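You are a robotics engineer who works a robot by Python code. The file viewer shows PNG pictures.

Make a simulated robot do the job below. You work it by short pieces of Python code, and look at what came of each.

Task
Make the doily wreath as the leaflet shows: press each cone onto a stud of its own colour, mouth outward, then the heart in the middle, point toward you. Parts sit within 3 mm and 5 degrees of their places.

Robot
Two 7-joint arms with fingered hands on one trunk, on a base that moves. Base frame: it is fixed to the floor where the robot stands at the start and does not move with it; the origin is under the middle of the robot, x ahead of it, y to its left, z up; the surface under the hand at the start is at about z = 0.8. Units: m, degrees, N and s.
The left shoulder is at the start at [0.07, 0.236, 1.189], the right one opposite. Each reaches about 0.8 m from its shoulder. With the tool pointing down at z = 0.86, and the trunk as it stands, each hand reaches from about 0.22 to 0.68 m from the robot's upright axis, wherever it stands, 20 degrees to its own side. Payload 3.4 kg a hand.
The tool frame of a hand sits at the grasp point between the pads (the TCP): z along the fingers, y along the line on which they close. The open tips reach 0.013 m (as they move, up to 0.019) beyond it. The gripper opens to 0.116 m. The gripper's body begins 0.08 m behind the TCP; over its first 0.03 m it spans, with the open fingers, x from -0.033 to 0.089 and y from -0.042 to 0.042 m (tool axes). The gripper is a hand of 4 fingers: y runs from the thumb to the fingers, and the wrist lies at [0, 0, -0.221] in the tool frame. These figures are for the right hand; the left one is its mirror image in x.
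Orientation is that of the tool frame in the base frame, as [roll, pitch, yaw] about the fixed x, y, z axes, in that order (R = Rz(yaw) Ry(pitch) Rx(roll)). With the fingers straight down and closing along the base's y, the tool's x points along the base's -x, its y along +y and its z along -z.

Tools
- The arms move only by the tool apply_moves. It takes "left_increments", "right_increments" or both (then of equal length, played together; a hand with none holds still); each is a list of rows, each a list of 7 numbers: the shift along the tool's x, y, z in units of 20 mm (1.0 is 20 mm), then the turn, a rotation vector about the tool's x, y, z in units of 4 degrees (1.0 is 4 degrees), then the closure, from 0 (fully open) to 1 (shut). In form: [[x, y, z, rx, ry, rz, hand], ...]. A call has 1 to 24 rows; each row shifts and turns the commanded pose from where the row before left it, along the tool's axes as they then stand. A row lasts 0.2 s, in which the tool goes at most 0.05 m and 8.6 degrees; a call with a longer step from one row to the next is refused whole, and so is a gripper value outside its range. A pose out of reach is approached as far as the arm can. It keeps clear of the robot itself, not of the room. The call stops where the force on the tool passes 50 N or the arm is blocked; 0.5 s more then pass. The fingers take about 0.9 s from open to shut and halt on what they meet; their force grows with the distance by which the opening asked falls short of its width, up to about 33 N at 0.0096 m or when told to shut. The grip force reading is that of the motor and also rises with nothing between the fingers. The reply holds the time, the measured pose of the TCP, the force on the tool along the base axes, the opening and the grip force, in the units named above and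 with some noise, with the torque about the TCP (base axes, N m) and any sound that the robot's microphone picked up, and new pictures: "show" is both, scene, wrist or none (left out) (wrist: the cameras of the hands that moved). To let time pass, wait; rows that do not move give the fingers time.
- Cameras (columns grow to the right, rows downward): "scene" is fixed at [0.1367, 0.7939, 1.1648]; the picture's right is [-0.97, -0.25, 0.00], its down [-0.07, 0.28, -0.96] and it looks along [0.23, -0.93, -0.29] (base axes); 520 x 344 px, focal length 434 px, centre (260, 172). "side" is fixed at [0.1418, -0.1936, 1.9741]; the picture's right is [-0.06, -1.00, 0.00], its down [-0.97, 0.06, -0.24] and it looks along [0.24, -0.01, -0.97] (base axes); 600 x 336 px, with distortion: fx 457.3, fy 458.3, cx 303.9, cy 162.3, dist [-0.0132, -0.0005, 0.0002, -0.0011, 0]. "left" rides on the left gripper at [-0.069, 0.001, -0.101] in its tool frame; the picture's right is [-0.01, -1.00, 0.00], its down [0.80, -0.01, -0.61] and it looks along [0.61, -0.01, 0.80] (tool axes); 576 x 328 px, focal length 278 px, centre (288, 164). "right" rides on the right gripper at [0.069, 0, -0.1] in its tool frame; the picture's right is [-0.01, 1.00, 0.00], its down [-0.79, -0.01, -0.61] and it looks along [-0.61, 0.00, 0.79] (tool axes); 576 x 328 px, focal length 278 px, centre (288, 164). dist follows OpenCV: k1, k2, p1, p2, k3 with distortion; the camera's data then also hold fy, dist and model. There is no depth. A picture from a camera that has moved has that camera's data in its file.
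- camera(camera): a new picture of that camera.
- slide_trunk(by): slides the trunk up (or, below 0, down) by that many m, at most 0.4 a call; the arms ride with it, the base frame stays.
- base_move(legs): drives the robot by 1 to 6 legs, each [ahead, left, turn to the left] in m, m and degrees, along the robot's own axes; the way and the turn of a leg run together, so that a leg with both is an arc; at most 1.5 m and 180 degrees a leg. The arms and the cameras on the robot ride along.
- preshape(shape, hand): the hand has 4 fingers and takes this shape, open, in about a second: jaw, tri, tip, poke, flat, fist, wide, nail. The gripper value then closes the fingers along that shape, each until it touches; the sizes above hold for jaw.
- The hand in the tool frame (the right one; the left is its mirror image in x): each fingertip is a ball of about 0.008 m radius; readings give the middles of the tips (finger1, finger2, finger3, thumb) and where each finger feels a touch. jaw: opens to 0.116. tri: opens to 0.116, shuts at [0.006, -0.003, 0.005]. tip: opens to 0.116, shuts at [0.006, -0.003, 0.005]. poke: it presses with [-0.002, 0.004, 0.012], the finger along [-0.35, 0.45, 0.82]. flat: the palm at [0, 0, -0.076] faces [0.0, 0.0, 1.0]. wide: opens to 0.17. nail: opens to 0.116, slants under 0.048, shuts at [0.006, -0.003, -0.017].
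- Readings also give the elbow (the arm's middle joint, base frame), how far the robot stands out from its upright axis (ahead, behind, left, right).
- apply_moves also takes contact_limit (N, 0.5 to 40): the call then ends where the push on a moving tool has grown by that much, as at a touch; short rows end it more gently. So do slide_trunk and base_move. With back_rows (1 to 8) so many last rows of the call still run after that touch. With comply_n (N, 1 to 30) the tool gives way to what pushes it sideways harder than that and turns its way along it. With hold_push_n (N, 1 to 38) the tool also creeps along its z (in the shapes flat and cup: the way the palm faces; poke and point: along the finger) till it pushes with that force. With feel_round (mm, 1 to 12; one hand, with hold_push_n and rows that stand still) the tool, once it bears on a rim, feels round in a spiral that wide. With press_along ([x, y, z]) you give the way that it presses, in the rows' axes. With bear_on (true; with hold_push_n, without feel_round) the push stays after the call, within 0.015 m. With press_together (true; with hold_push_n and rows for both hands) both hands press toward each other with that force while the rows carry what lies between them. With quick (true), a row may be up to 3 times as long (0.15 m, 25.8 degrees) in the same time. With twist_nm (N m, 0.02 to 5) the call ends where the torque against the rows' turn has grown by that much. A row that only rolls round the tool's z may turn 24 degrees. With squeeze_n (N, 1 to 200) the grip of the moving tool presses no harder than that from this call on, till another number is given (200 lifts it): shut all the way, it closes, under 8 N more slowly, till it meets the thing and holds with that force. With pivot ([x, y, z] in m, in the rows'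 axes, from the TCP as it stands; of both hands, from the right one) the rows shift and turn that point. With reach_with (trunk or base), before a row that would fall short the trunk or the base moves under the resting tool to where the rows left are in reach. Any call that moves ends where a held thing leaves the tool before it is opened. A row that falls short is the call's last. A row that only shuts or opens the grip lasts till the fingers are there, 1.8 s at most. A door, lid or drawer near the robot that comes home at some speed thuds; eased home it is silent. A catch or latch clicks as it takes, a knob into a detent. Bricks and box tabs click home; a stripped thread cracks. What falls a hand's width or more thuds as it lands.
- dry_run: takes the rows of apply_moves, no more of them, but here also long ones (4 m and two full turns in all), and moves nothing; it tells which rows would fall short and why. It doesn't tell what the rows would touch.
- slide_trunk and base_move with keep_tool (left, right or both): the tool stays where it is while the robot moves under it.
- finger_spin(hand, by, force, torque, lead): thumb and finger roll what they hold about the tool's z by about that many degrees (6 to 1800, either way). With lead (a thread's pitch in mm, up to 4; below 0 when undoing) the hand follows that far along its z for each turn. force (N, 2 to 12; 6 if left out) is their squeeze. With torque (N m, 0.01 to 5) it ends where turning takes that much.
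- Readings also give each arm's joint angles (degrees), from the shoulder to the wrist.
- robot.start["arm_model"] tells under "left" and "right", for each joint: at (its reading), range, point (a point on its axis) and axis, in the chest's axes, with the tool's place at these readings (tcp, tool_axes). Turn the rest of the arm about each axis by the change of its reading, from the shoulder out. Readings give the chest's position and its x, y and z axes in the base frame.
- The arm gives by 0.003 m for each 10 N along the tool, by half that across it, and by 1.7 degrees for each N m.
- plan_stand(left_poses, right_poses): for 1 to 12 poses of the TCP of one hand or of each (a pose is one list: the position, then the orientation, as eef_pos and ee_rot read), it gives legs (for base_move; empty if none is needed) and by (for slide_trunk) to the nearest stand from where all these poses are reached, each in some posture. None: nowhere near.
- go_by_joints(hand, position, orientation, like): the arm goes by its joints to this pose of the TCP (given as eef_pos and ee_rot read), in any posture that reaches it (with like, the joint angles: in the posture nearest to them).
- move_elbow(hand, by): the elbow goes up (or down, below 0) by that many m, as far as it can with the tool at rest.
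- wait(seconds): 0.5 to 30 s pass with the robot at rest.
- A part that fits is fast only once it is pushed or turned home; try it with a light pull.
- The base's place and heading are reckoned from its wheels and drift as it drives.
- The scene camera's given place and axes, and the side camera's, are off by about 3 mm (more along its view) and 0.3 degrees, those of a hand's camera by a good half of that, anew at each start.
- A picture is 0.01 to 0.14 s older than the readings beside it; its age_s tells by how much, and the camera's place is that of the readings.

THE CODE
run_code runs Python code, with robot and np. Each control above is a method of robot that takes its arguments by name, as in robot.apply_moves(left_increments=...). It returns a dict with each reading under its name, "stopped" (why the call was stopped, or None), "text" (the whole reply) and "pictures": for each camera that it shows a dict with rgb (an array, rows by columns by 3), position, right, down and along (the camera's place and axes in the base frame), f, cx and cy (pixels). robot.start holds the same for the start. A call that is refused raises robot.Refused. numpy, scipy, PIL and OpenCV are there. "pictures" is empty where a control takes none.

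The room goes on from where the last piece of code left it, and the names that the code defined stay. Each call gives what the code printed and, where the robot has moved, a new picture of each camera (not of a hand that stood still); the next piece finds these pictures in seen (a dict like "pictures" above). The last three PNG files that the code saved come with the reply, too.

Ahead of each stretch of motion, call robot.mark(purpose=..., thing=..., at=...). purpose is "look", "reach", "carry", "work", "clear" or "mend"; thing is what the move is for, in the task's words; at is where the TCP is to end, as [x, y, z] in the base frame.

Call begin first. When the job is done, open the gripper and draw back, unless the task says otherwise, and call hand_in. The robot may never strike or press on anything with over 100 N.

Request:
begin()

```text
The code runs in /workdir/runs/start0.
time: 0.0
left_eef_pos: [0.4653, 0.0115, 1.0603]
left_ee_rot: [179.9, -0.1, -180.0]
left_contact_force: [0.7, -0.8, 0.9]
left_ft_torque: [0.02, 0.02, 0.0]
left_finger_gap: 0.1158
left_grip_force: 0.1
left_shape: jaw
left_fingertips: [[-0.0198, 0.0657, 0.0047], [0.0193, 0.0662, 0.004], [0.0186, -0.0663, 0.0043], [-0.0195, -0.0655, 0.0054]]
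left_joint angles: [92.6, 15.7, -76.5, 86.5, -88.4, 104.3, -18.7]
left_elbow: [0.342, 0.2831, 1.207]
right_eef_pos: [0.3483, -0.346, 1.0875]
right_ee_rot: [-180.0, -0.1, -180.0]
right_contact_force: [-0.1, 0.3, -0.6]
right_ft_torque: [-0.01, -0.04, 0.0]
right_finger_gap: 0.116
right_grip_force: 0.1
right_shape: jaw
right_fingertips: [[0.0188, 0.0658, 0.005], [-0.019, 0.0661, 0.0051], [-0.0191, -0.0654, 0.0052], [0.0191, -0.0662, 0.006]]
right_joint angles: [48.7, 82.1, -22.0, 124.4, -78.6, 115.0, 131.7]
right_elbow: [0.1227, -0.5028, 1.1754]
trunk travel left (down, up): [-0.696, 0.244]
robot x, y, heading: [0.0016, 0.002, 0.2]
stands out: [0.56, 0.263, 0.348, 0.576]
chest position: [0.0038, -0.0016, 1.1894]
chest axes: [[1.0, 0.0, -0.0025], [0.0, 1.0, 0.0013], [0.0025, -0.0013, 1.0]]
at 0 s; pictures: scene, right, left, side
```

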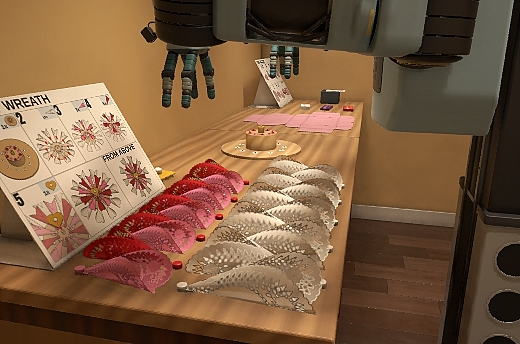

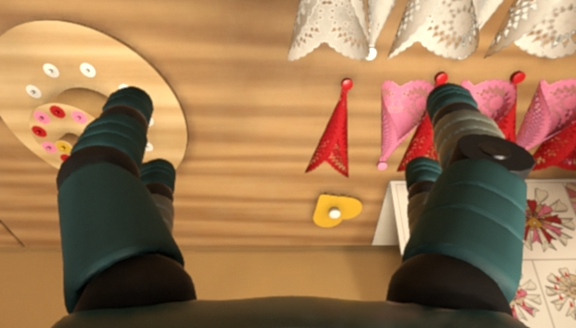

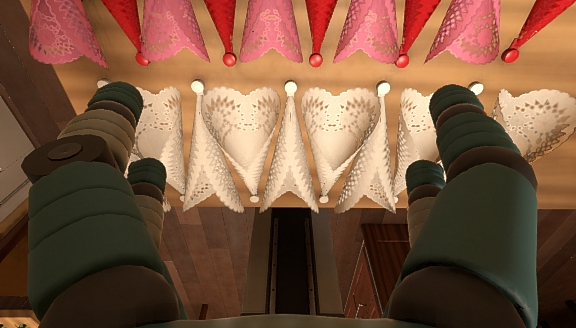

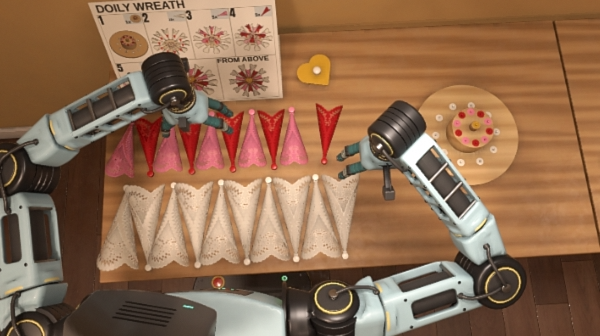

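```python
from PIL import Image
import os
print(os.getcwd())
print(robot.start.keys())
P=robot.start['pictures']
for k,v in P.items():
    print(k,{a:(b if a!='rgb' else b.shape) for a,b in v.items()})
def save(rgb,name,box=None,s=3):
    im=Image.fromarray(np.asarray(rgb).astype(np.uint8))
    if box: im=im.crop(box)
    im=im.resize((int(im.width*s),int(im.height*s)),Image.LANCZOS)
    im.save(name)
save(P['side']['rgb'],'a.png',s=3)
save(P['scene']['rgb'],'b.png',s=3)
save(P['side']['rgb'],'c.png',box=(80,0,300,110),s=7)
print(robot.start['arm_model'])
```

```text
/workdir/runs/start0
dict_keys(['stopped', 'text', 'time', 'left_eef_pos', 'left_ee_rot', 'left_contact_force', 'left_ft_torque', 'left_finger_gap', 'left_grip_force', 'left_shape', 'left_fingertips', 'left_joint angles', 'left_elbow', 'right_eef_pos', 'right_ee_rot', 'right_contact_force', 'right_ft_torque', 'right_finger_gap', 'right_grip_force', 'right_shape', 'right_fingertips', 'right_joint angles', 'right_elbow', 'trunk travel left (down, up)', 'robot x, y, heading', 'stands out', 'chest position', 'chest axes', 'pictures', 'arm_model'])
scene {'position': array([0.1367, 0.7939, 1.1648]), 'right': array([-0.9694, -0.2455,  0.    ]), 'down': array([-0.0708,  0.2797, -0.9575]), 'along': array([ 0.235 , -0.9282, -0.2885]), 'f': 434.2, 'cx': 260.0, 'cy': 172.0, 'age_s': 0.02, 'rgb': (344, 520, 3)}
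right {'position': array([ 0.2827, -0.346 ,  1.1886]), 'right': array([ 0.0077,  1.    , -0.    ]), 'down': array([ 0.7957, -0.006 ,  0.6057]), 'along': array([ 0.6057, -0.0046, -0.7957]), 'f': 278.2, 'cx': 288.0, 'cy': 164.0, 'age_s': 0.037, 'rgb': (328, 576, 3)}
left {'position': array([0.5339, 0.0122, 1.1599]), 'right': array([ 9.e-03, -1.e+00, -5.e-04]), 'down': array([-0.7941, -0.0074,  0.6078]), 'along': array([-0.6078, -0.0052, -0.794 ]), 'f': 278.2, 'cx': 288.0, 'cy': 164.0, 'age_s': 0.042, 'rgb': (328, 576, 3)}
side {'position': array([ 0.1418, -0.1936,  1.9741]), 'right': array([-0.0599, -0.9982,  0.    ]), 'down': array([-0.9683,  0.0581, -0.243 ]), 'along': array([ 0.2426, -0.0145, -0.97  ]), 'f': 457.3, 'cx': 303.9, 'cy': 162.3, 'fy': 458.3, 'dist': array([-0.0132, -0.0005,  0.0002, -0.0011,  0.    ]), 'model': 'radial', 'age_s': 0.042, 'rgb': (336, 600, 3)}
{'left': {'at': [92.59, 15.71, -76.5, 86.5, -88.4, 104.28, -18.72], 'range': [[-66.0, 170.0], [-23.0, 147.0], [-147.0, 147.0], [2.0, 144.0], [-164.0, 164.0], [-115.0, 115.0], [-172.0, 172.0]], 'point': [[0.067, 0.1707, 0.0], [0.067, 0.2376, 0.0], [0.1459, 0.2598, 0.0037], [0.3373, 0.2849, 0.0195], [0.3944, 0.2051, 0.0446], [0.4584, 0.0158, 0.096], [0.4587, 0.0157, 0.041]], 'axis': [[0.0, -1.0, 0.0013], [-0.0477, 0.0013, 0.9989], [-0.9616, -0.2708, -0.0455], [0.1095, -0.226, -0.9679], [-0.3101, 0.9174, -0.2493], [0.9471, 0.321, 0.0033], [-0.004, 0.0016, 1.0]], 'slides': [False, False, False, False, False, False, False], 'tcp': [0.4593, 0.0154, -0.1254], 'tool_axes': [[-1.0, 0.0, -0.004], [0.0, 1.0, -0.0016], [0.004, -0.0016, -1.0]]}, 'right': {'at': [48.67, 82.1, -22.04, 124.45, -78.62, 114.97, 131.65], 'range': [[-66.0, 170.0], [-23.0, 147.0], [-147.0, 147.0], [2.0, 144.0], [-164.0, 164.0], [-115.0, 115.0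], [-172.0, 172.0]], 'point': [[0.067, -0.1676, 0.0005], [0.067, -0.2345, 0.0006], [0.0755, -0.3158, -0.0068], [0.1209, -0.504, -0.0109], [0.2033, -0.468, 0.0355], [0.3428, -0.3434, 0.123], [0.343, -0.3435, 0.068]], 'axis': [[0.0, -1.0, 0.0013], [-0.6585, -0.001, -0.7525], [0.1034, -0.9906, -0.0892], [-0.4438, -0.1262, 0.8872], [0.6755, 0.6034, 0.4238], [-0.6648, 0.747, -0.0039], [0.0039, -0.0017, -1.0]], 'slides': [False, False, False, False, False, False, False], 'tcp': [0.3436, -0.3438, -0.0984], 'tool_axes': [[-1.0, -0.0003, -0.0039], [-0.0003, 1.0, -0.0017], [0.0039, -0.0017, -1.0]]}}
at 0 s; pictures: a.png, b.png, c.png
```

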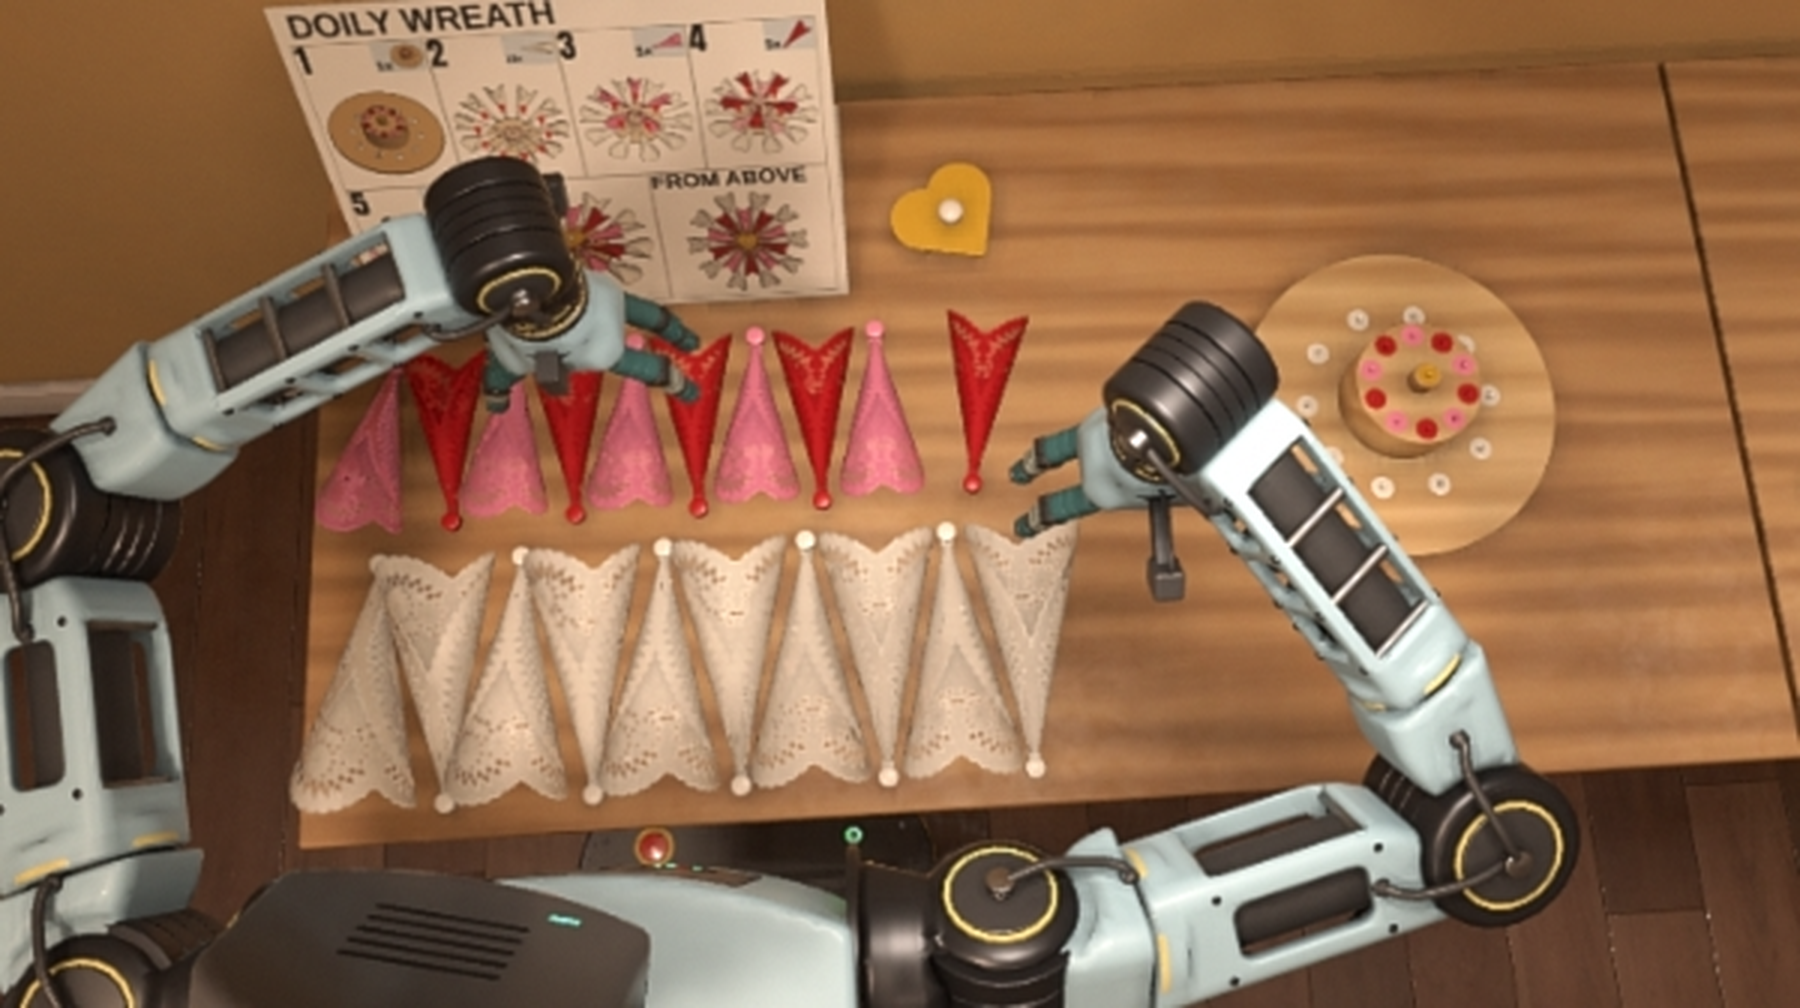

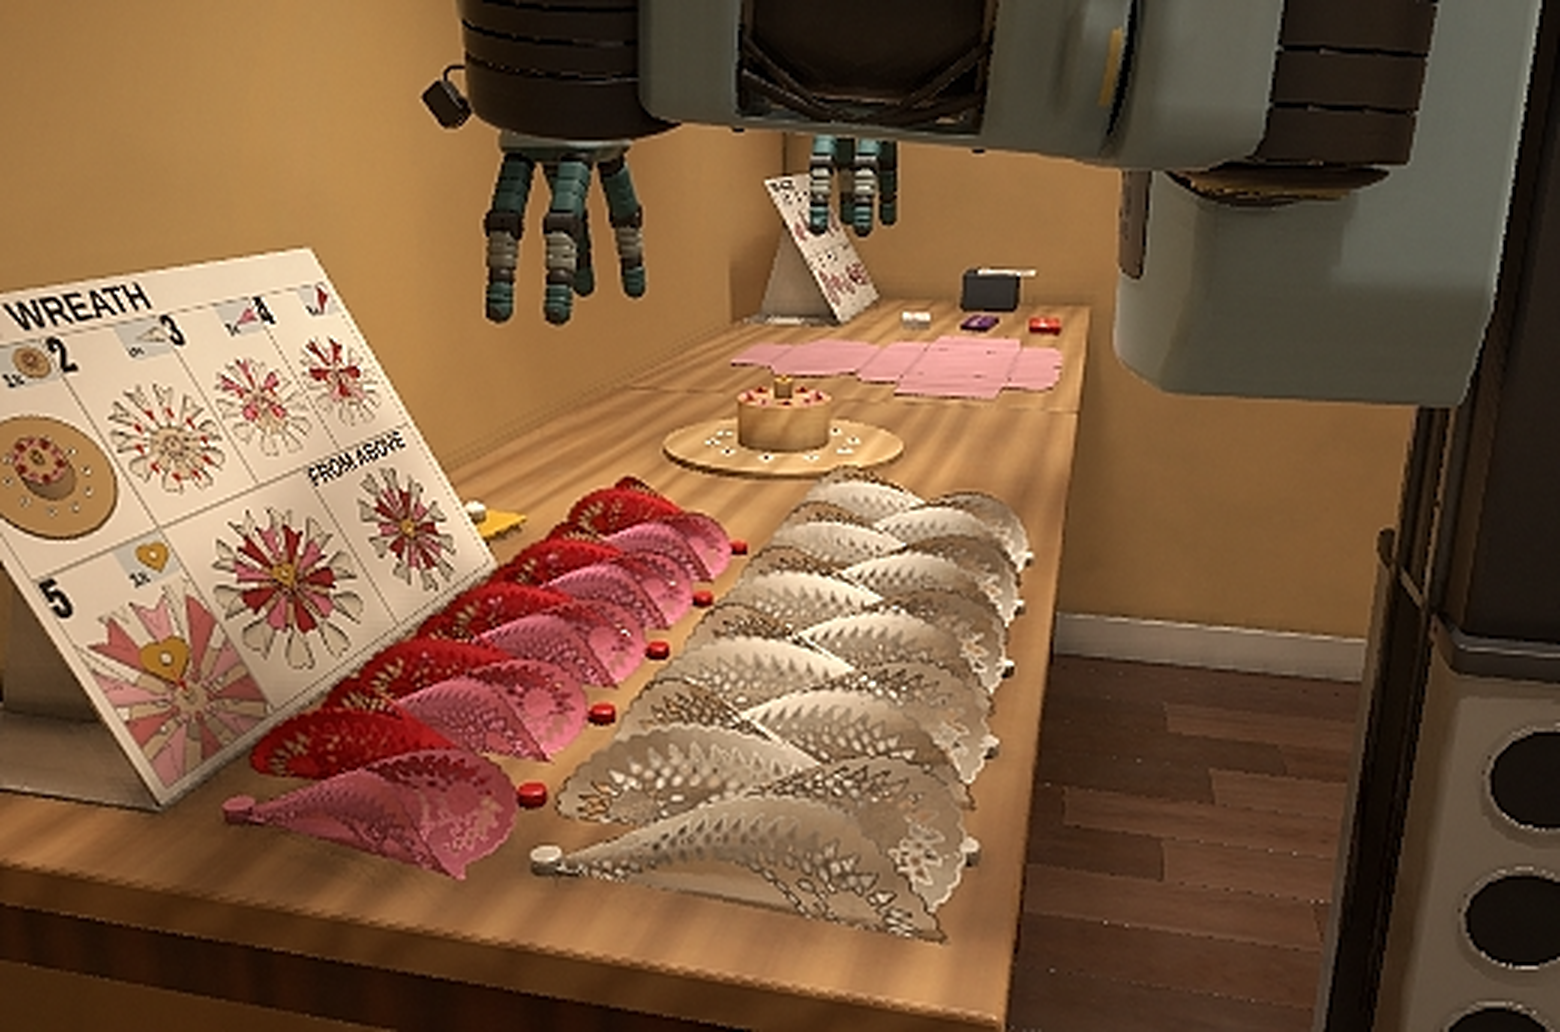

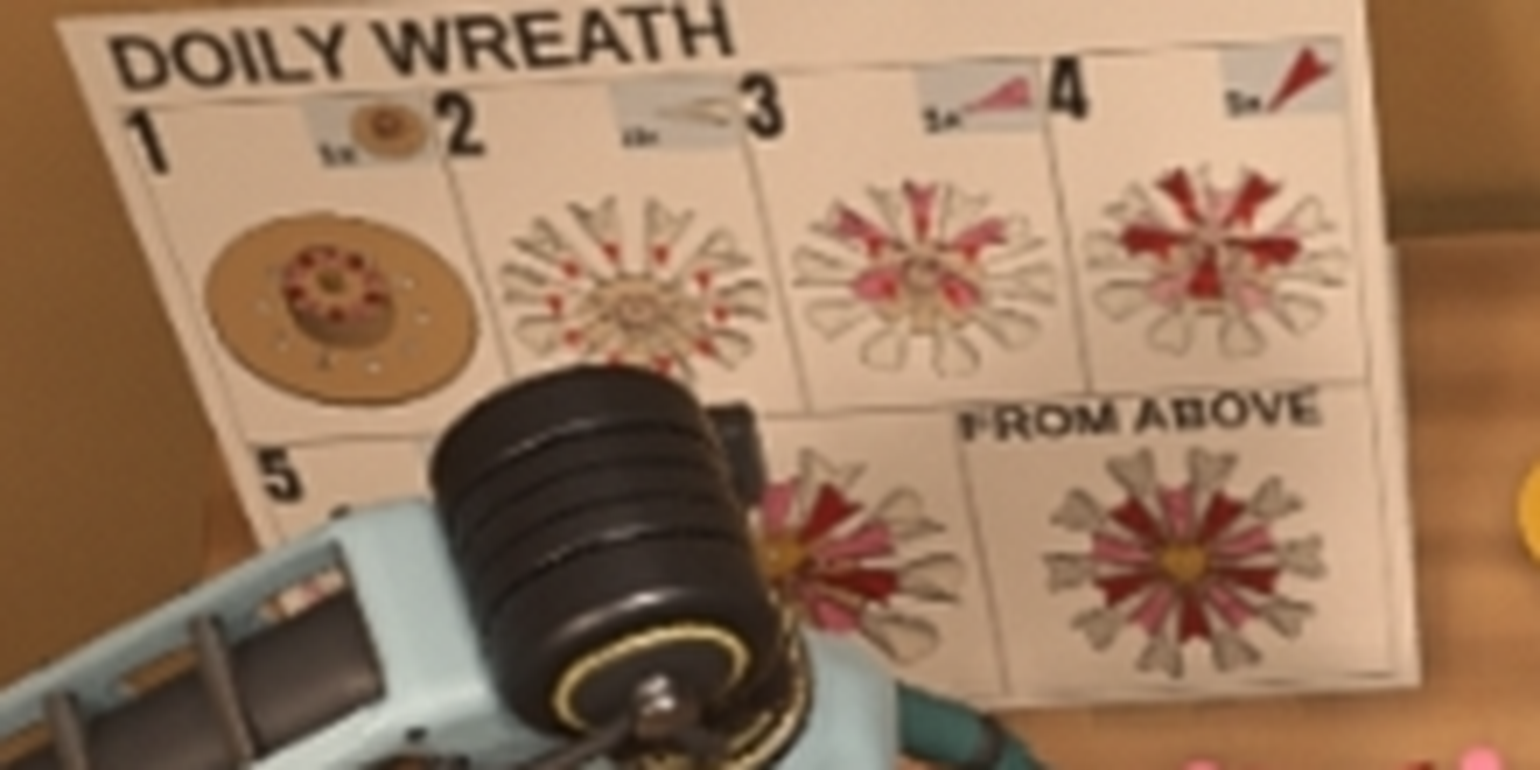

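```python
def avg(cam,n=8):
    acc=None
    for i in range(n):
        r=robot.camera(camera=cam)
        p=r['pictures'][cam]
        a=p['rgb'].astype(float)
        acc=a if acc is None else acc+a
    q=dict(p); q['rgb']=acc/n
    return q
S0=avg('side'); C0=avg('scene'); R0=avg('right'); L0=avg('left')
save(R0['rgb'],'a.png',s=3)
save(L0['rgb'],'b.png',s=3)
save(S0['rgb'],'c.png',box=(400,70,540,200),s=9)
```

```text
at 0 s; pictures: a.png, b.png, c.png
```

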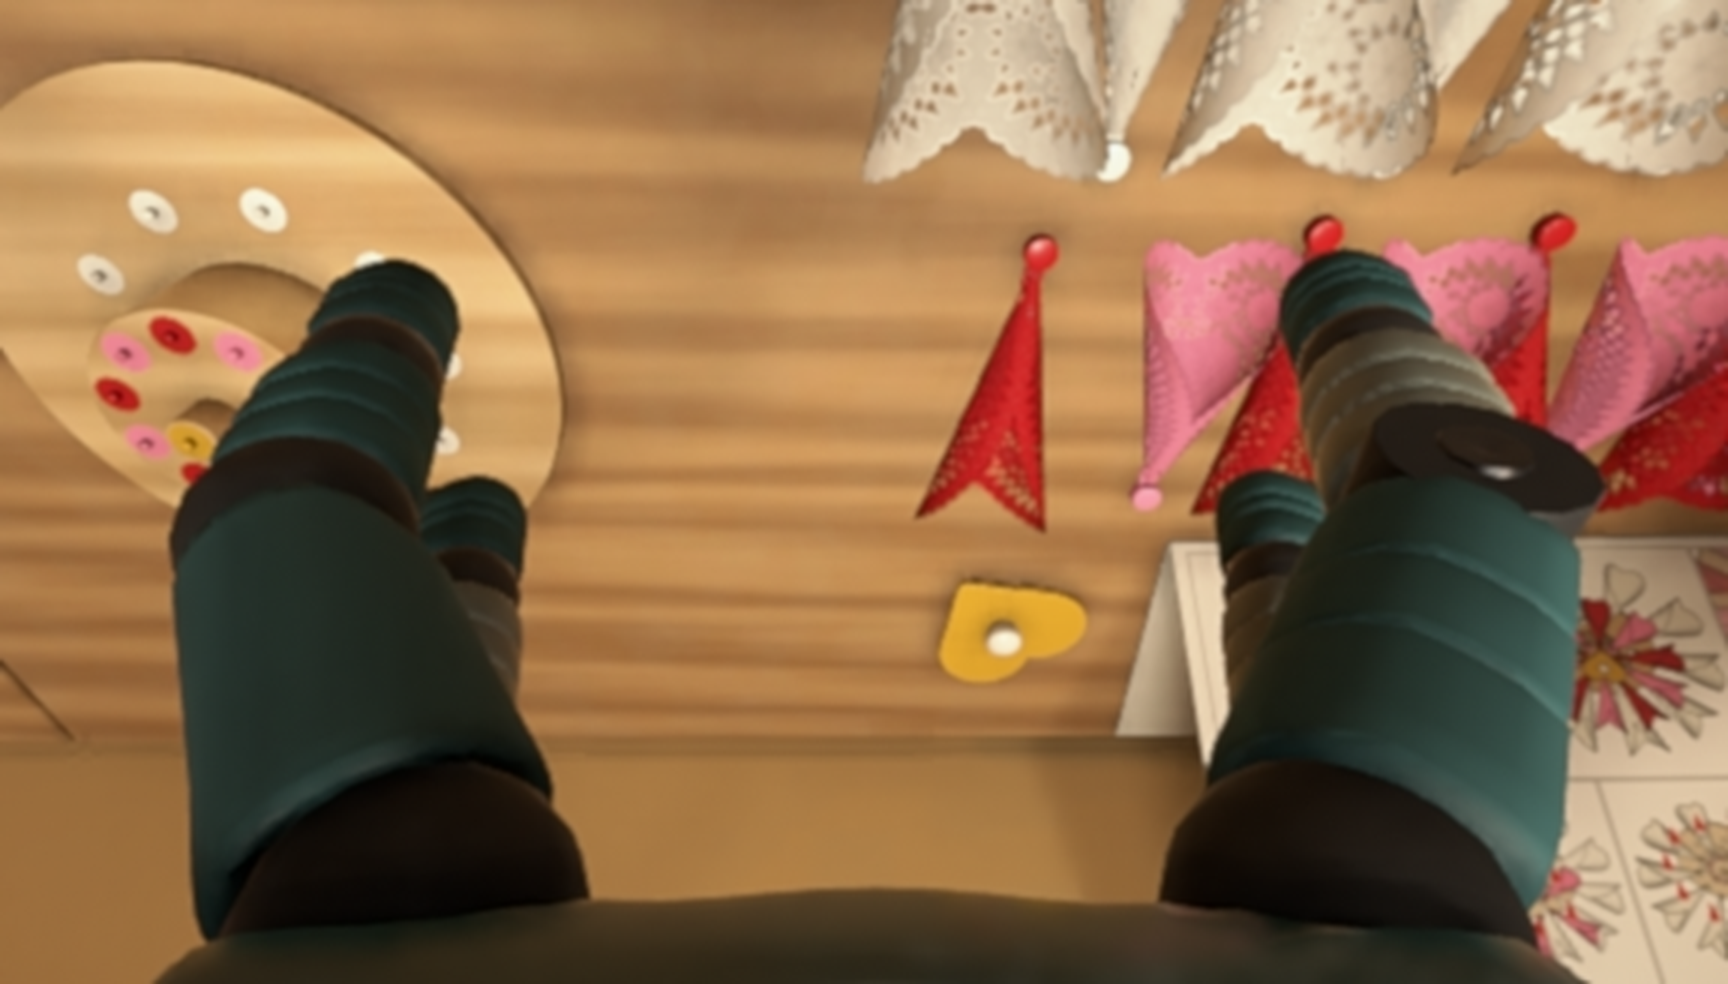

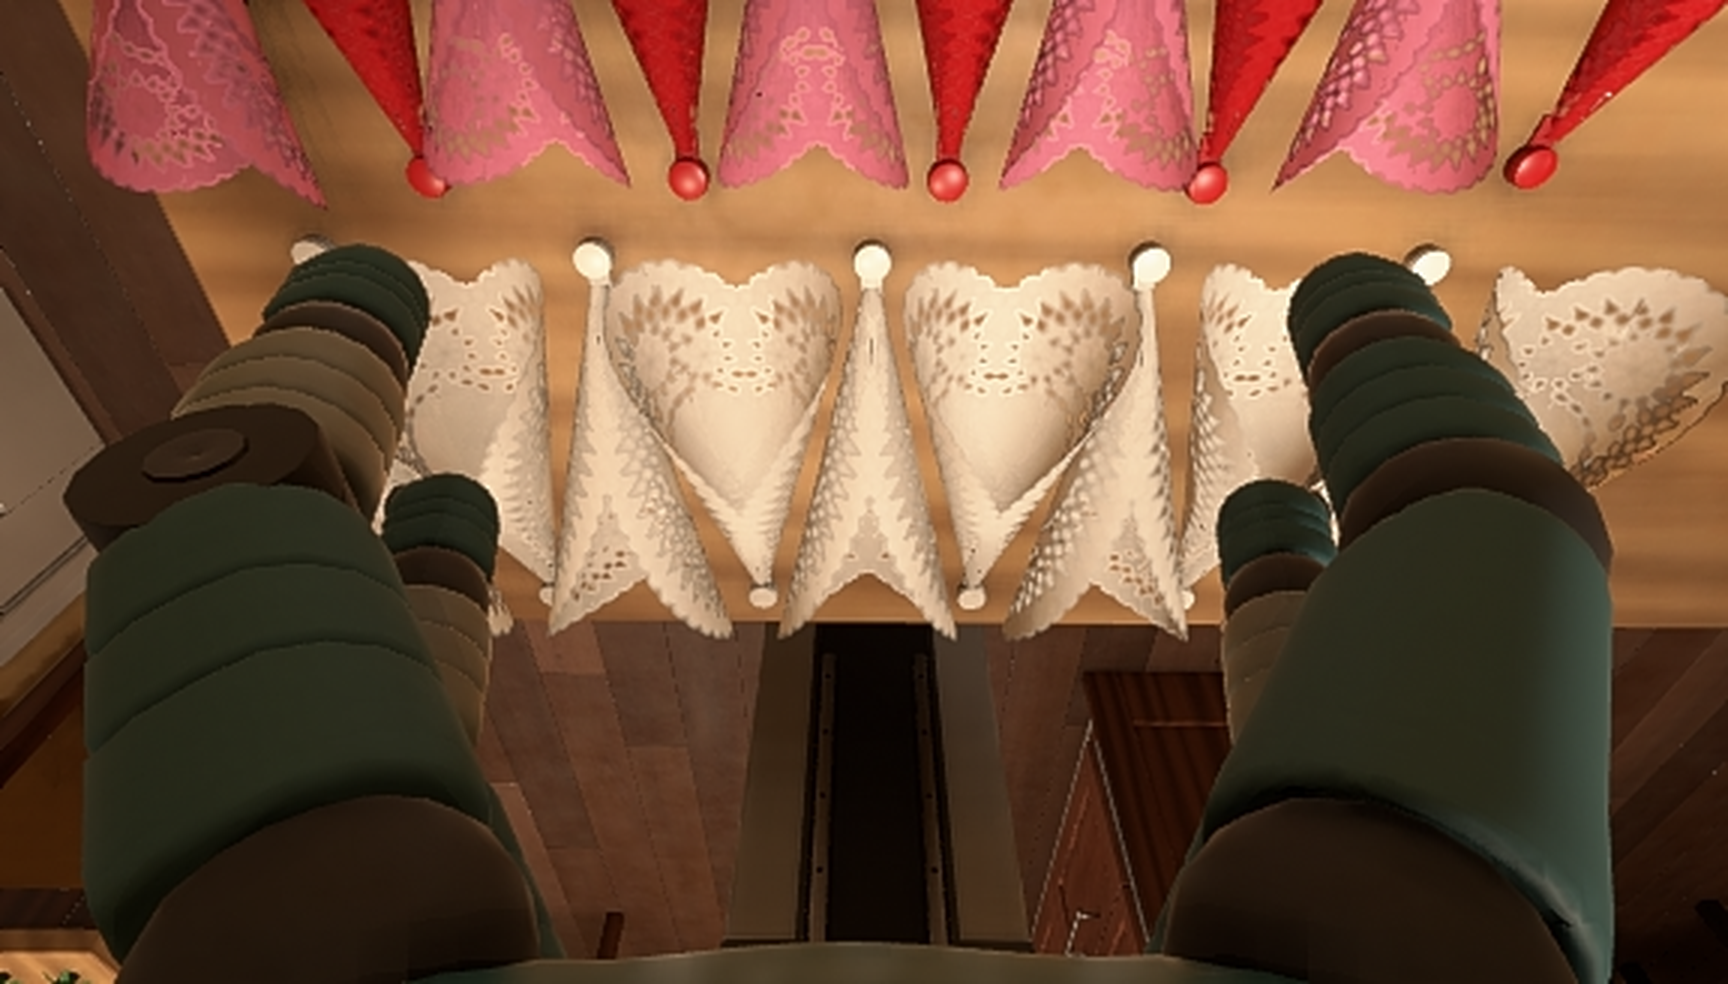

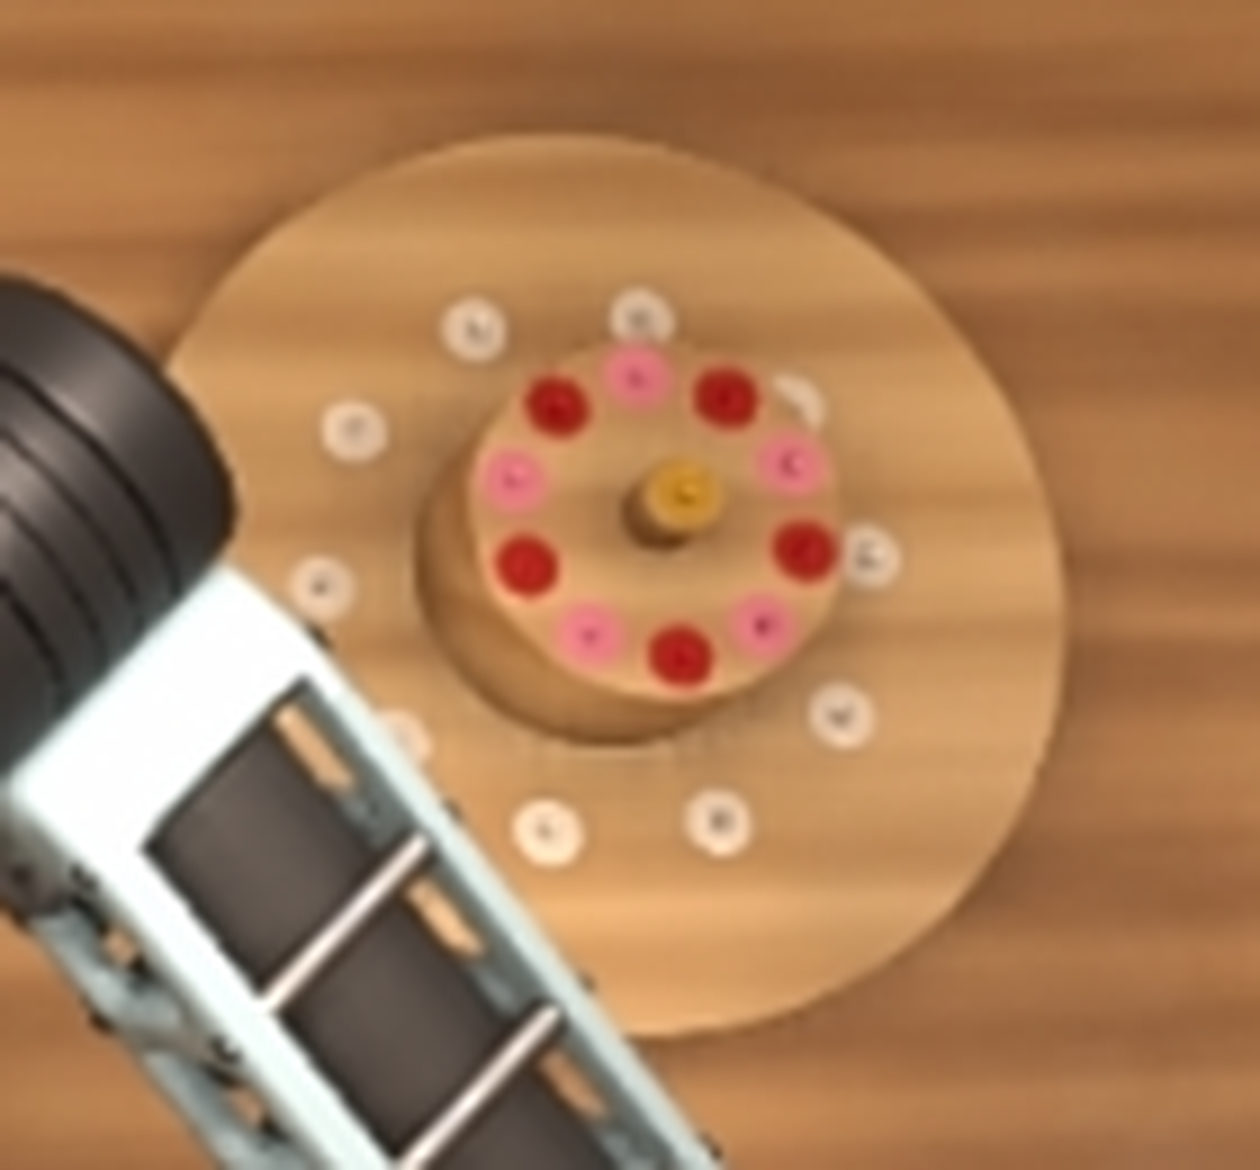

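```python
import cv2
from scipy.spatial.transform import Rotation as Rot
from scipy.optimize import least_squares
def ray(c,u,v):
    fx=c['f']; fy=c.get('fy',fx)
    if 'dist' in c and c['dist'] is not None:
        K=np.array([[fx,0,c['cx']],[0,fy,c['cy']],[0,0,1]])
        p=cv2.undistortPoints(np.array([[[u,v]]],float),K,np.array(c['dist'],float))[0,0]
    else: p=[(u-c['cx'])/fx,(v-c['cy'])/fy]
    d=np.array(c['right'])*p[0]+np.array(c['down'])*p[1]+np.array(c['along'])
    return np.array(c['position']),d/np.linalg.norm(d)
def onz(c,u,v,z):
    o,d=ray(c,u,v); return o+d*(z-o[2])/d[2]
def proj(c,p):
    p=np.asarray(p,float)
    q=p-np.array(c['position'])
    x=q@np.array(c['right']); y=q@np.array(c['down']); z=q@np.array(c['along'])
    x=x/z;y=y/z
    if 'dist' in c and c['dist'] is not None:
        k1,k2,p1,p2,k3=c['dist']; r2=x*x+y*y; f=1+k1*r2+k2*r2*r2+k3*r2**3
        x,y=x*f+2*p1*x*y+p2*(r2+2*x*x), y*f+p1*(r2+2*y*y)+2*p2*x*y
    return np.stack([c['cx']+c['f']*x,c['cy']+c.get('fy',c['f'])*y],-1)
def tri(obs):
    A=np.zeros((3,3));b=np.zeros(3)
    for c,u,v in obs:
        o,d=ray(c,u,v); M=np.eye(3)-np.outer(d,d); A+=M;b+=M@o
    p=np.linalg.solve(A,b)
    return p,[np.round(proj(c,p)-[u,v],1) for c,u,v in obs]
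save(C0['rgb'],'a.png',box=(210,110,320,170),s=14)
save(C0['rgb'],'b.png',box=(60,220,340,330),s=6)
save(C0['rgb'],'c.png',box=(0,80,190,280),s=7)
```

```text
at 0 s; pictures: a.png, b.png, c.png
```

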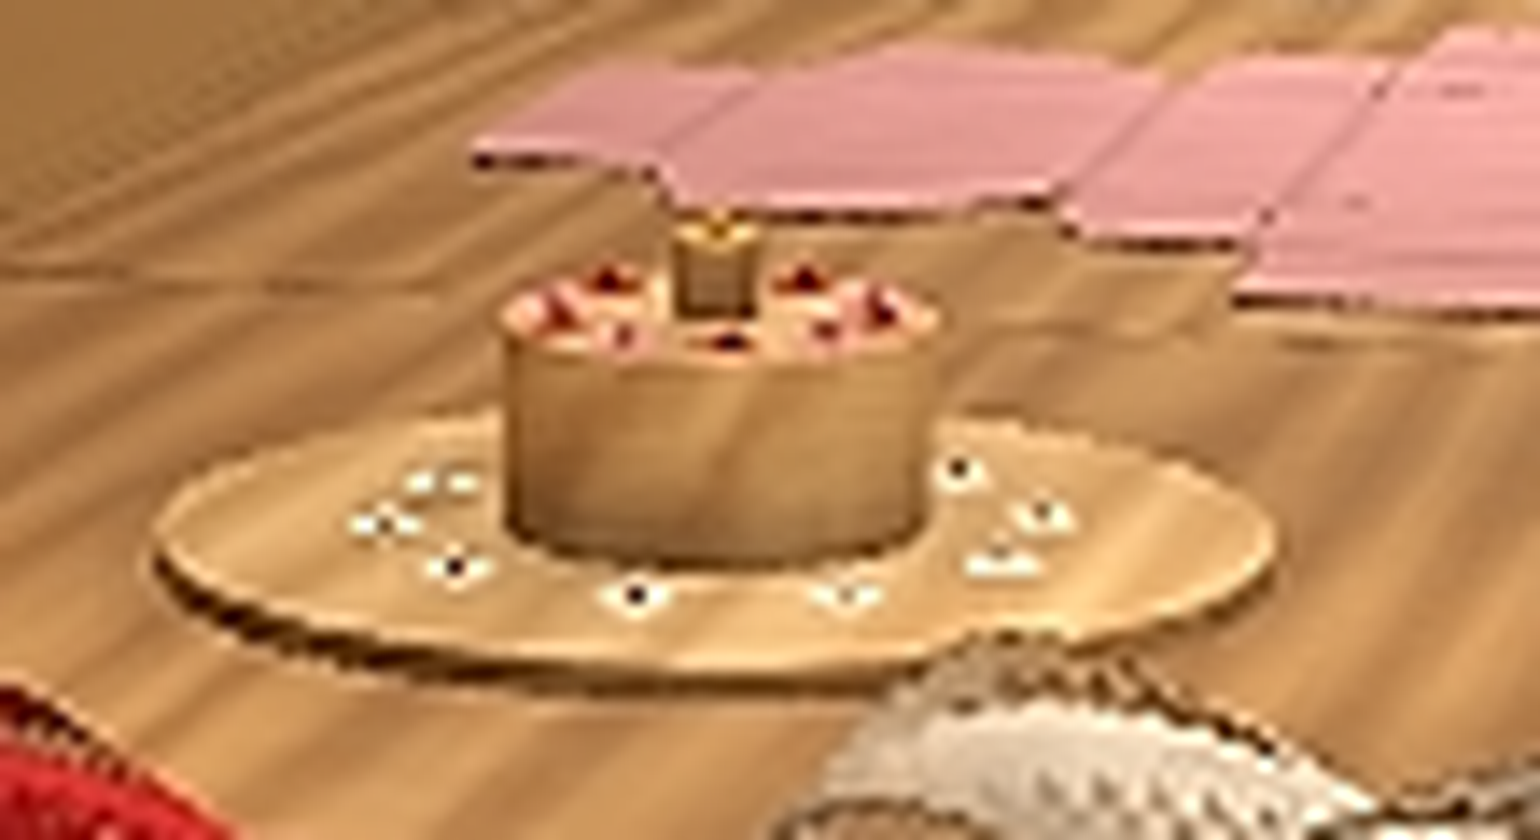

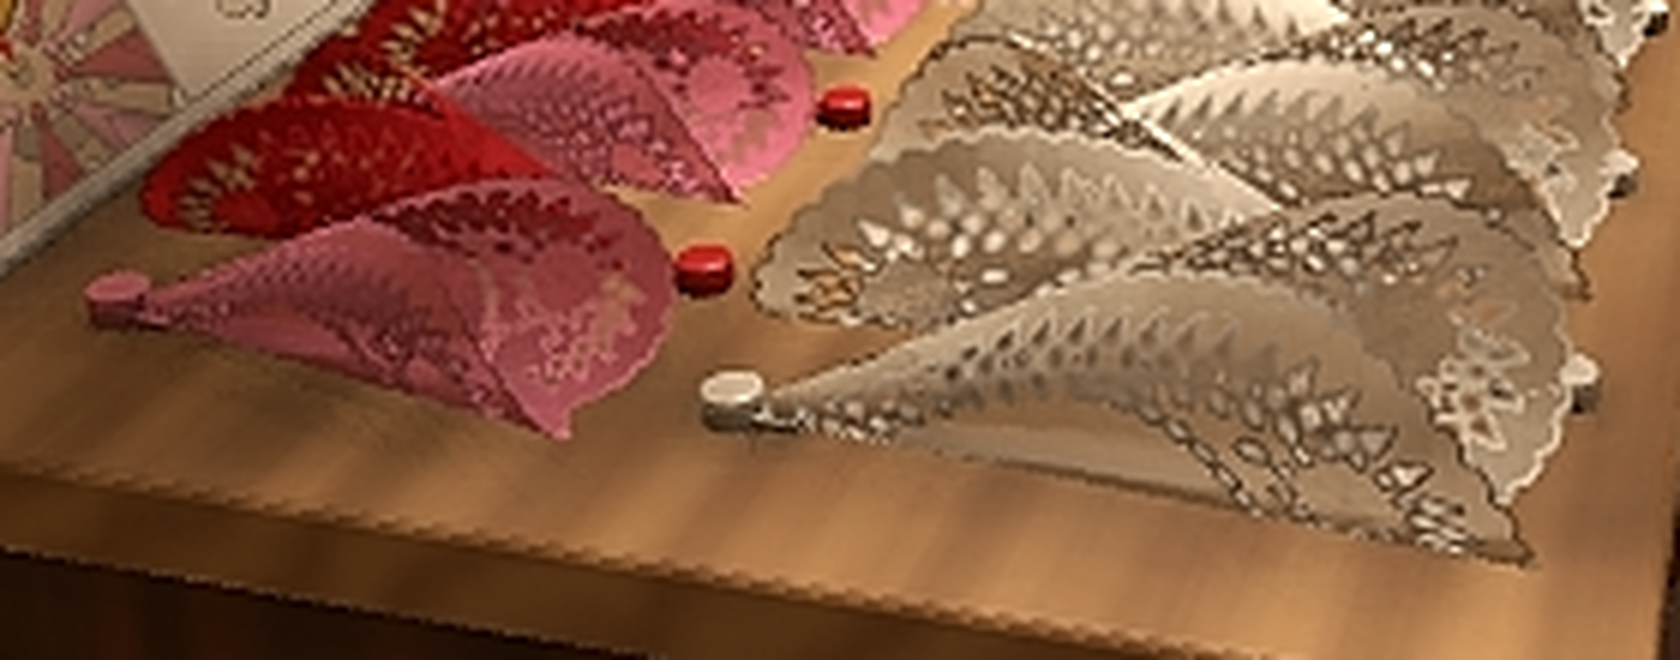

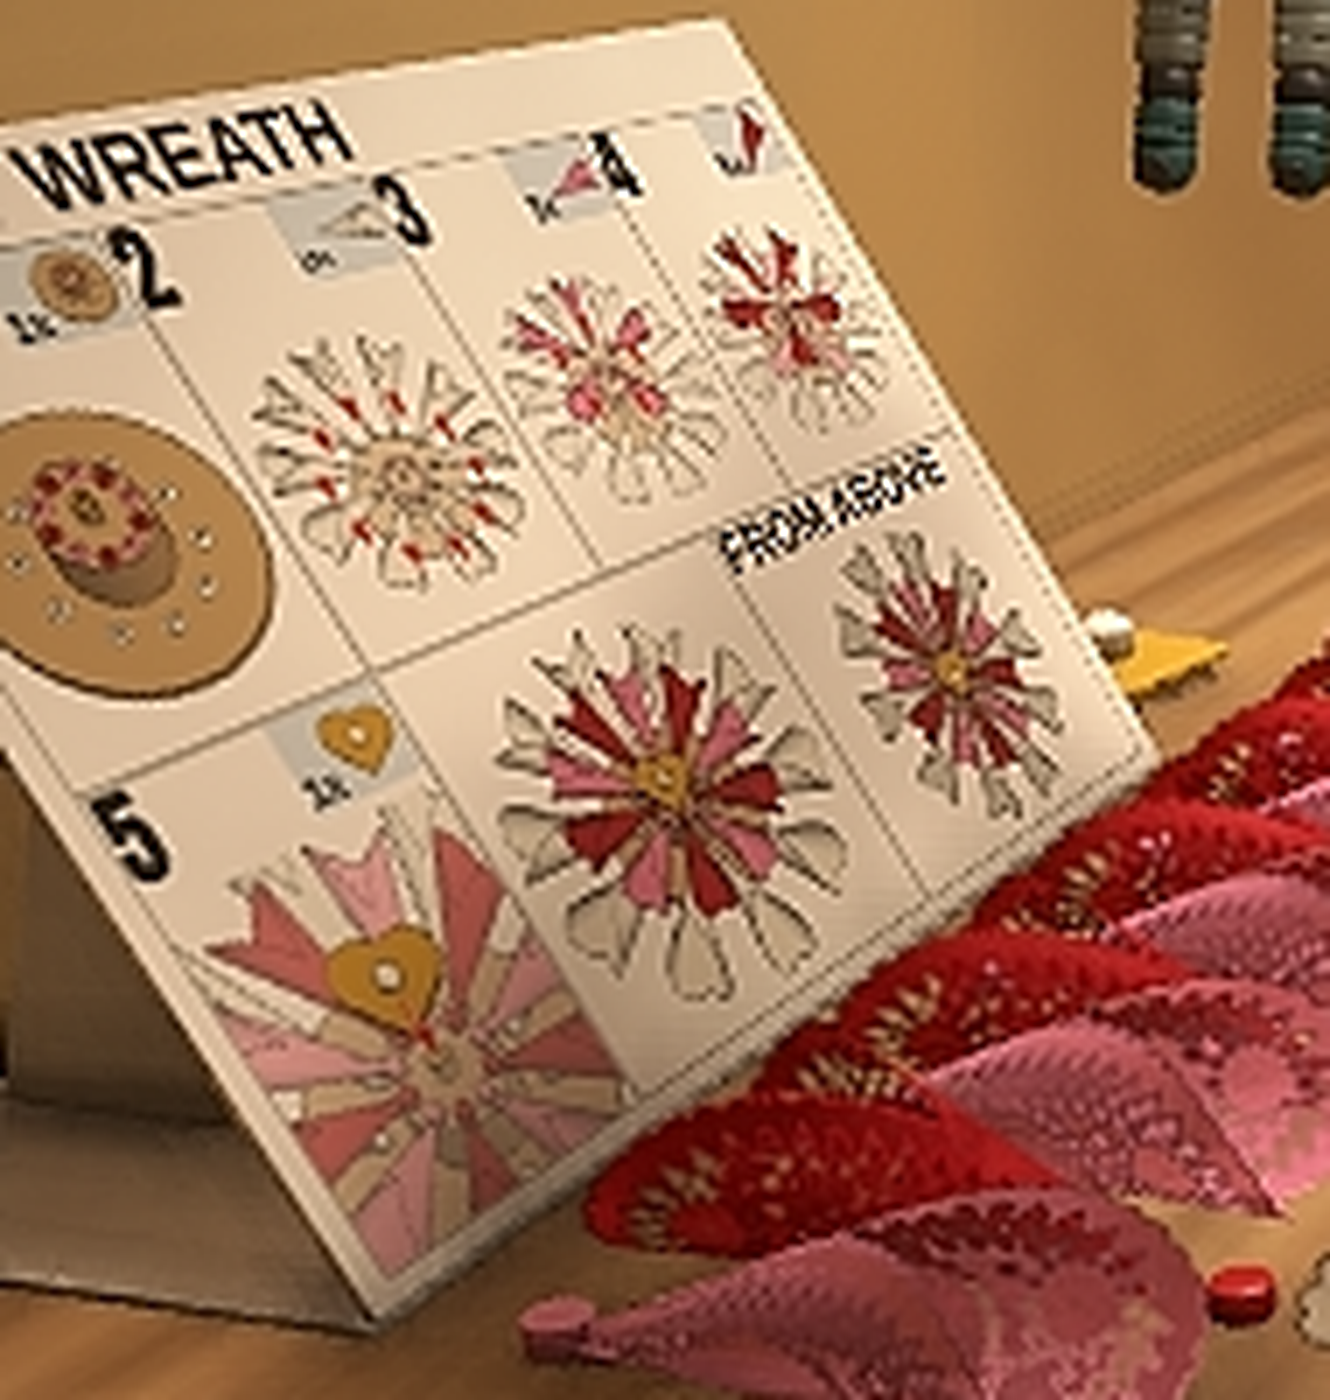

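```python
np.set_printoptions(precision=4,suppress=True,linewidth=160)
def T(*obs): 
    p,e=tri(obs); print(p,e); return p
print('white A')
T((S0,519/3,555/3),(L0,592/3,261/3))
T((S0,662/3,547/3),(L0,871/3,262/3))
T((S0,805/3,540/3),(L0,1151/3,265/3))
T((S0,946/3,531/3),(L0,1430/3,265/3),(R0,1113/3,160/3))
T((S0,376/3,565/3),(C0,60+732/6,220+385/6))
print('white B')
T((S0,593/3,794/3),(L0,762/3,598/3))
T((S0,741/3,785/3),(L0,971/3,599/3))
T((S0,444/3,803/3),(C0,60+1580/6,220+372/6))
print('red')
T((S0,451/3,521/3),(L0,427/3,177/3),(C0,60+705/6,220+258/6))
T((S0,575/3,514/3),(L0,687/3,180/3),(C0,60+845/6,220+98/6))
T((S0,699/3,508/3),(L0,947/3,181/3),(R0,1554/3,231/3))
T((S0,823/3,500/3),(L0,1207/3,183/3),(R0,1324/3,234/3))
T((S0,972/3,484/3),(L0,1535/3,167/3),(R0,1041/3,253/3))
print('pink')
T((S0,875/3,329/3),(R0,1147/3,497/3))
print('pearl')
T((S0,950/3,210/3),(R0,1004/3,641/3),(C0,1110/7,80+630/7))
print('studs')
s=lambda u,v:(S0,400+u/9,70+v/9)
r=lambda u,v:(R0,u/3,v/3)
c=lambda u,v:(C0,210+u/14,110+v/14)
T(s(548,832),r(263,209),c(1000,565))
T(s(719,822),r(153,211),c(1043,518))
T(s(841,716),r(101,274),c(958,473))
T(s(680,657),r(172,335))
T(s(763,625),r(125,352))
T(s(590,635),r(238,352))
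T(s(805,550),r(117,395))
T(s(685,495),r(190,441),c(716,232))
T(s(322,587),c(636,596))
T(s(353,431),c(455,568))
T(s(474,329),c(384,524))
print('table corner'); 
T((S0,300/3,848/3),(C0,1003/3,1020/3))
print('cone top');
T((S0,662/3,670/3),(L0,868/3,490/3))
```

```text
white A
[0.3924 0.13   0.8116] [array([0.3, 0. ]), array([-0.7,  0. ])]
[0.3924 0.0079 0.8101] [array([-0.1, -0. ]), array([ 0.1, -0. ])]
[ 0.3915 -0.1155  0.8079] [array([-0.1,  0.1]), array([ 0.3, -0.1])]
[ 0.3915 -0.2379  0.8073] [array([-0.2,  0.3]), array([-0.4,  0.5]), array([-0.8,  1.3])]
[0.3936 0.2557 0.8093] [array([-0.3, -0.8]), array([1.4, 0.3])]
white B
[0.1874 0.0686 0.8099] [array([-0.1, -0. ]), array([0.2, 0. ])]
[ 0.1873 -0.0539  0.8094] [array([-0.2,  0. ]), array([ 0.3, -0. ])]
[0.1875 0.1925 0.8072] [array([-0. , -0.1]), array([0.1, 0. ])]
red
[0.4284 0.1923 0.8078] [array([-0.3, -0.5]), array([-1.1, -1.8]), array([ 2.2, -0. ])]
[0.4285 0.0848 0.8079] [array([-0.5, -0.6]), array([-0.5, -2. ]), array([ 2.2, -0.1])]
[ 0.4256 -0.0237  0.8035] [array([-0.1,  0.4]), array([ 0.3, -0.2]), array([-0.2,  0.7])]
[ 0.4259 -0.1321  0.8048] [array([-0.2,  0.4]), array([ 0.3, -0.1]), array([-0.5,  0.8])]
[ 0.4333 -0.264   0.8061] [array([-0.1,  0. ]), array([-0.6,  0.5]), array([-0.4,  0.6])]
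pink
[ 0.581  -0.1854  0.8055] [array([-0.5,  0.6]), array([-0.8,  0.9])]
pearl
[ 0.6902 -0.2594  0.8192] [array([-0.8, -0.5]), array([-0.5,  1.8]), array([1.5, 1. ])]
studs
[ 0.4127 -0.6237  0.8057] [array([-0.7, -1.4]), array([0.2, 2.6]), array([2.1, 0.5])]
[ 0.4126 -0.6746  0.8058] [array([-0.6, -1.4]), array([0.2, 2.2]), array([1.9, 0.5])]
[ 0.4428 -0.7156  0.8061] [array([-0.7, -1.5]), array([0.1, 2.2]), array([1.9, 0.6])]
[ 0.4467 -0.6512  0.8554] [array([-0.2, -0.3]), array([-0.5, -0.5])]
[ 0.4547 -0.6764  0.8554] [array([-0.2, -0.3]), array([-0.5, -0.5])]
[ 0.455  -0.6264  0.8553] [array([-0.3, -0.4]), array([-0.7, -0.7])]
[ 0.4762 -0.6916  0.856 ] [array([-0.2, -0.4]), array([-0.6, -0.6])]
[ 0.4911 -0.6496  0.8788] [array([-0.6, -1.7]), array([0.1, 2.1]), array([2. , 0.7])]
[ 0.4919 -0.567   0.8076] [array([-0.5, -1.8]), array([1.5, 0.3])]
[ 0.5408 -0.5826  0.8074] [array([-0.6, -2.1]), array([1.7, 0.4])]
[ 0.5713 -0.6238  0.8069] [array([-0.6, -2.1]), array([1.7, 0.4])]
table corner
[0.1591 0.3144 0.7982] [array([-0. , -0.3]), array([0.7, 0.1])]
cone top
[0.2836 0.007  0.8308] [array([-0.5,  0.1]), array([ 0.8, -0.2])]
at 0 s; pictures: none, as the robot has not moved
```

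```python
def grid(c,name,box,s,step=10):
    from PIL import ImageDraw
    im=Image.fromarray(np.clip(c['rgb'],0,255).astype(np.uint8)).crop(box)
    im=im.resize((int(im.width*s),int(im.height*s)),Image.BICUBIC)
    d=ImageDraw.Draw(im)
    for u in range((box[0]//step+1)*step,box[2],step):
        d.line([((u-box[0])*s,0),((u-box[0])*s,8)],fill=(0,255,255)); d.text(((u-box[0])*s+2,8),str(u),fill=(0,255,255))
    for v in range((box[1]//step+1)*step,box[3],step):
        d.line([(0,(v-box[1])*s),(8,(v-box[1])*s)],fill=(0,255,255)); d.text((10,(v-box[1])*s-4),str(v),fill=(0,255,255))
    im.save(name)
grid(S0,'a.png',(230,90,380,280),8)
grid(L0,'b.png',(230,30,400,220),8)
q=dict(C0); q['rgb']=255*(C0['rgb']/255)**0.5
grid(q,'c.png',(0,100,520,344),3,20)
print(onz(S0,1662/3,65/3,0.8),onz(S0,1797/3,755/3,0.8))
print('leaflet', onz(S0,848/3,293/3,0.8), onz(C0,163/3,808/3,0.8))
T((S0,828/3,-8/3),(C0,308/3,248/3))
```

```text
[ 0.8093 -0.9578  0.8   ] [ 0.1573 -0.9465  0.8   ]
leaflet [ 0.6211 -0.1639  0.8   ] [0.6285 0.2507 0.8   ]
[ 0.7675 -0.1629  1.0626] [array([-2.2, -4. ]), array([3.9, 2. ])]
at 0 s; pictures: a.png, b.png, c.png
```

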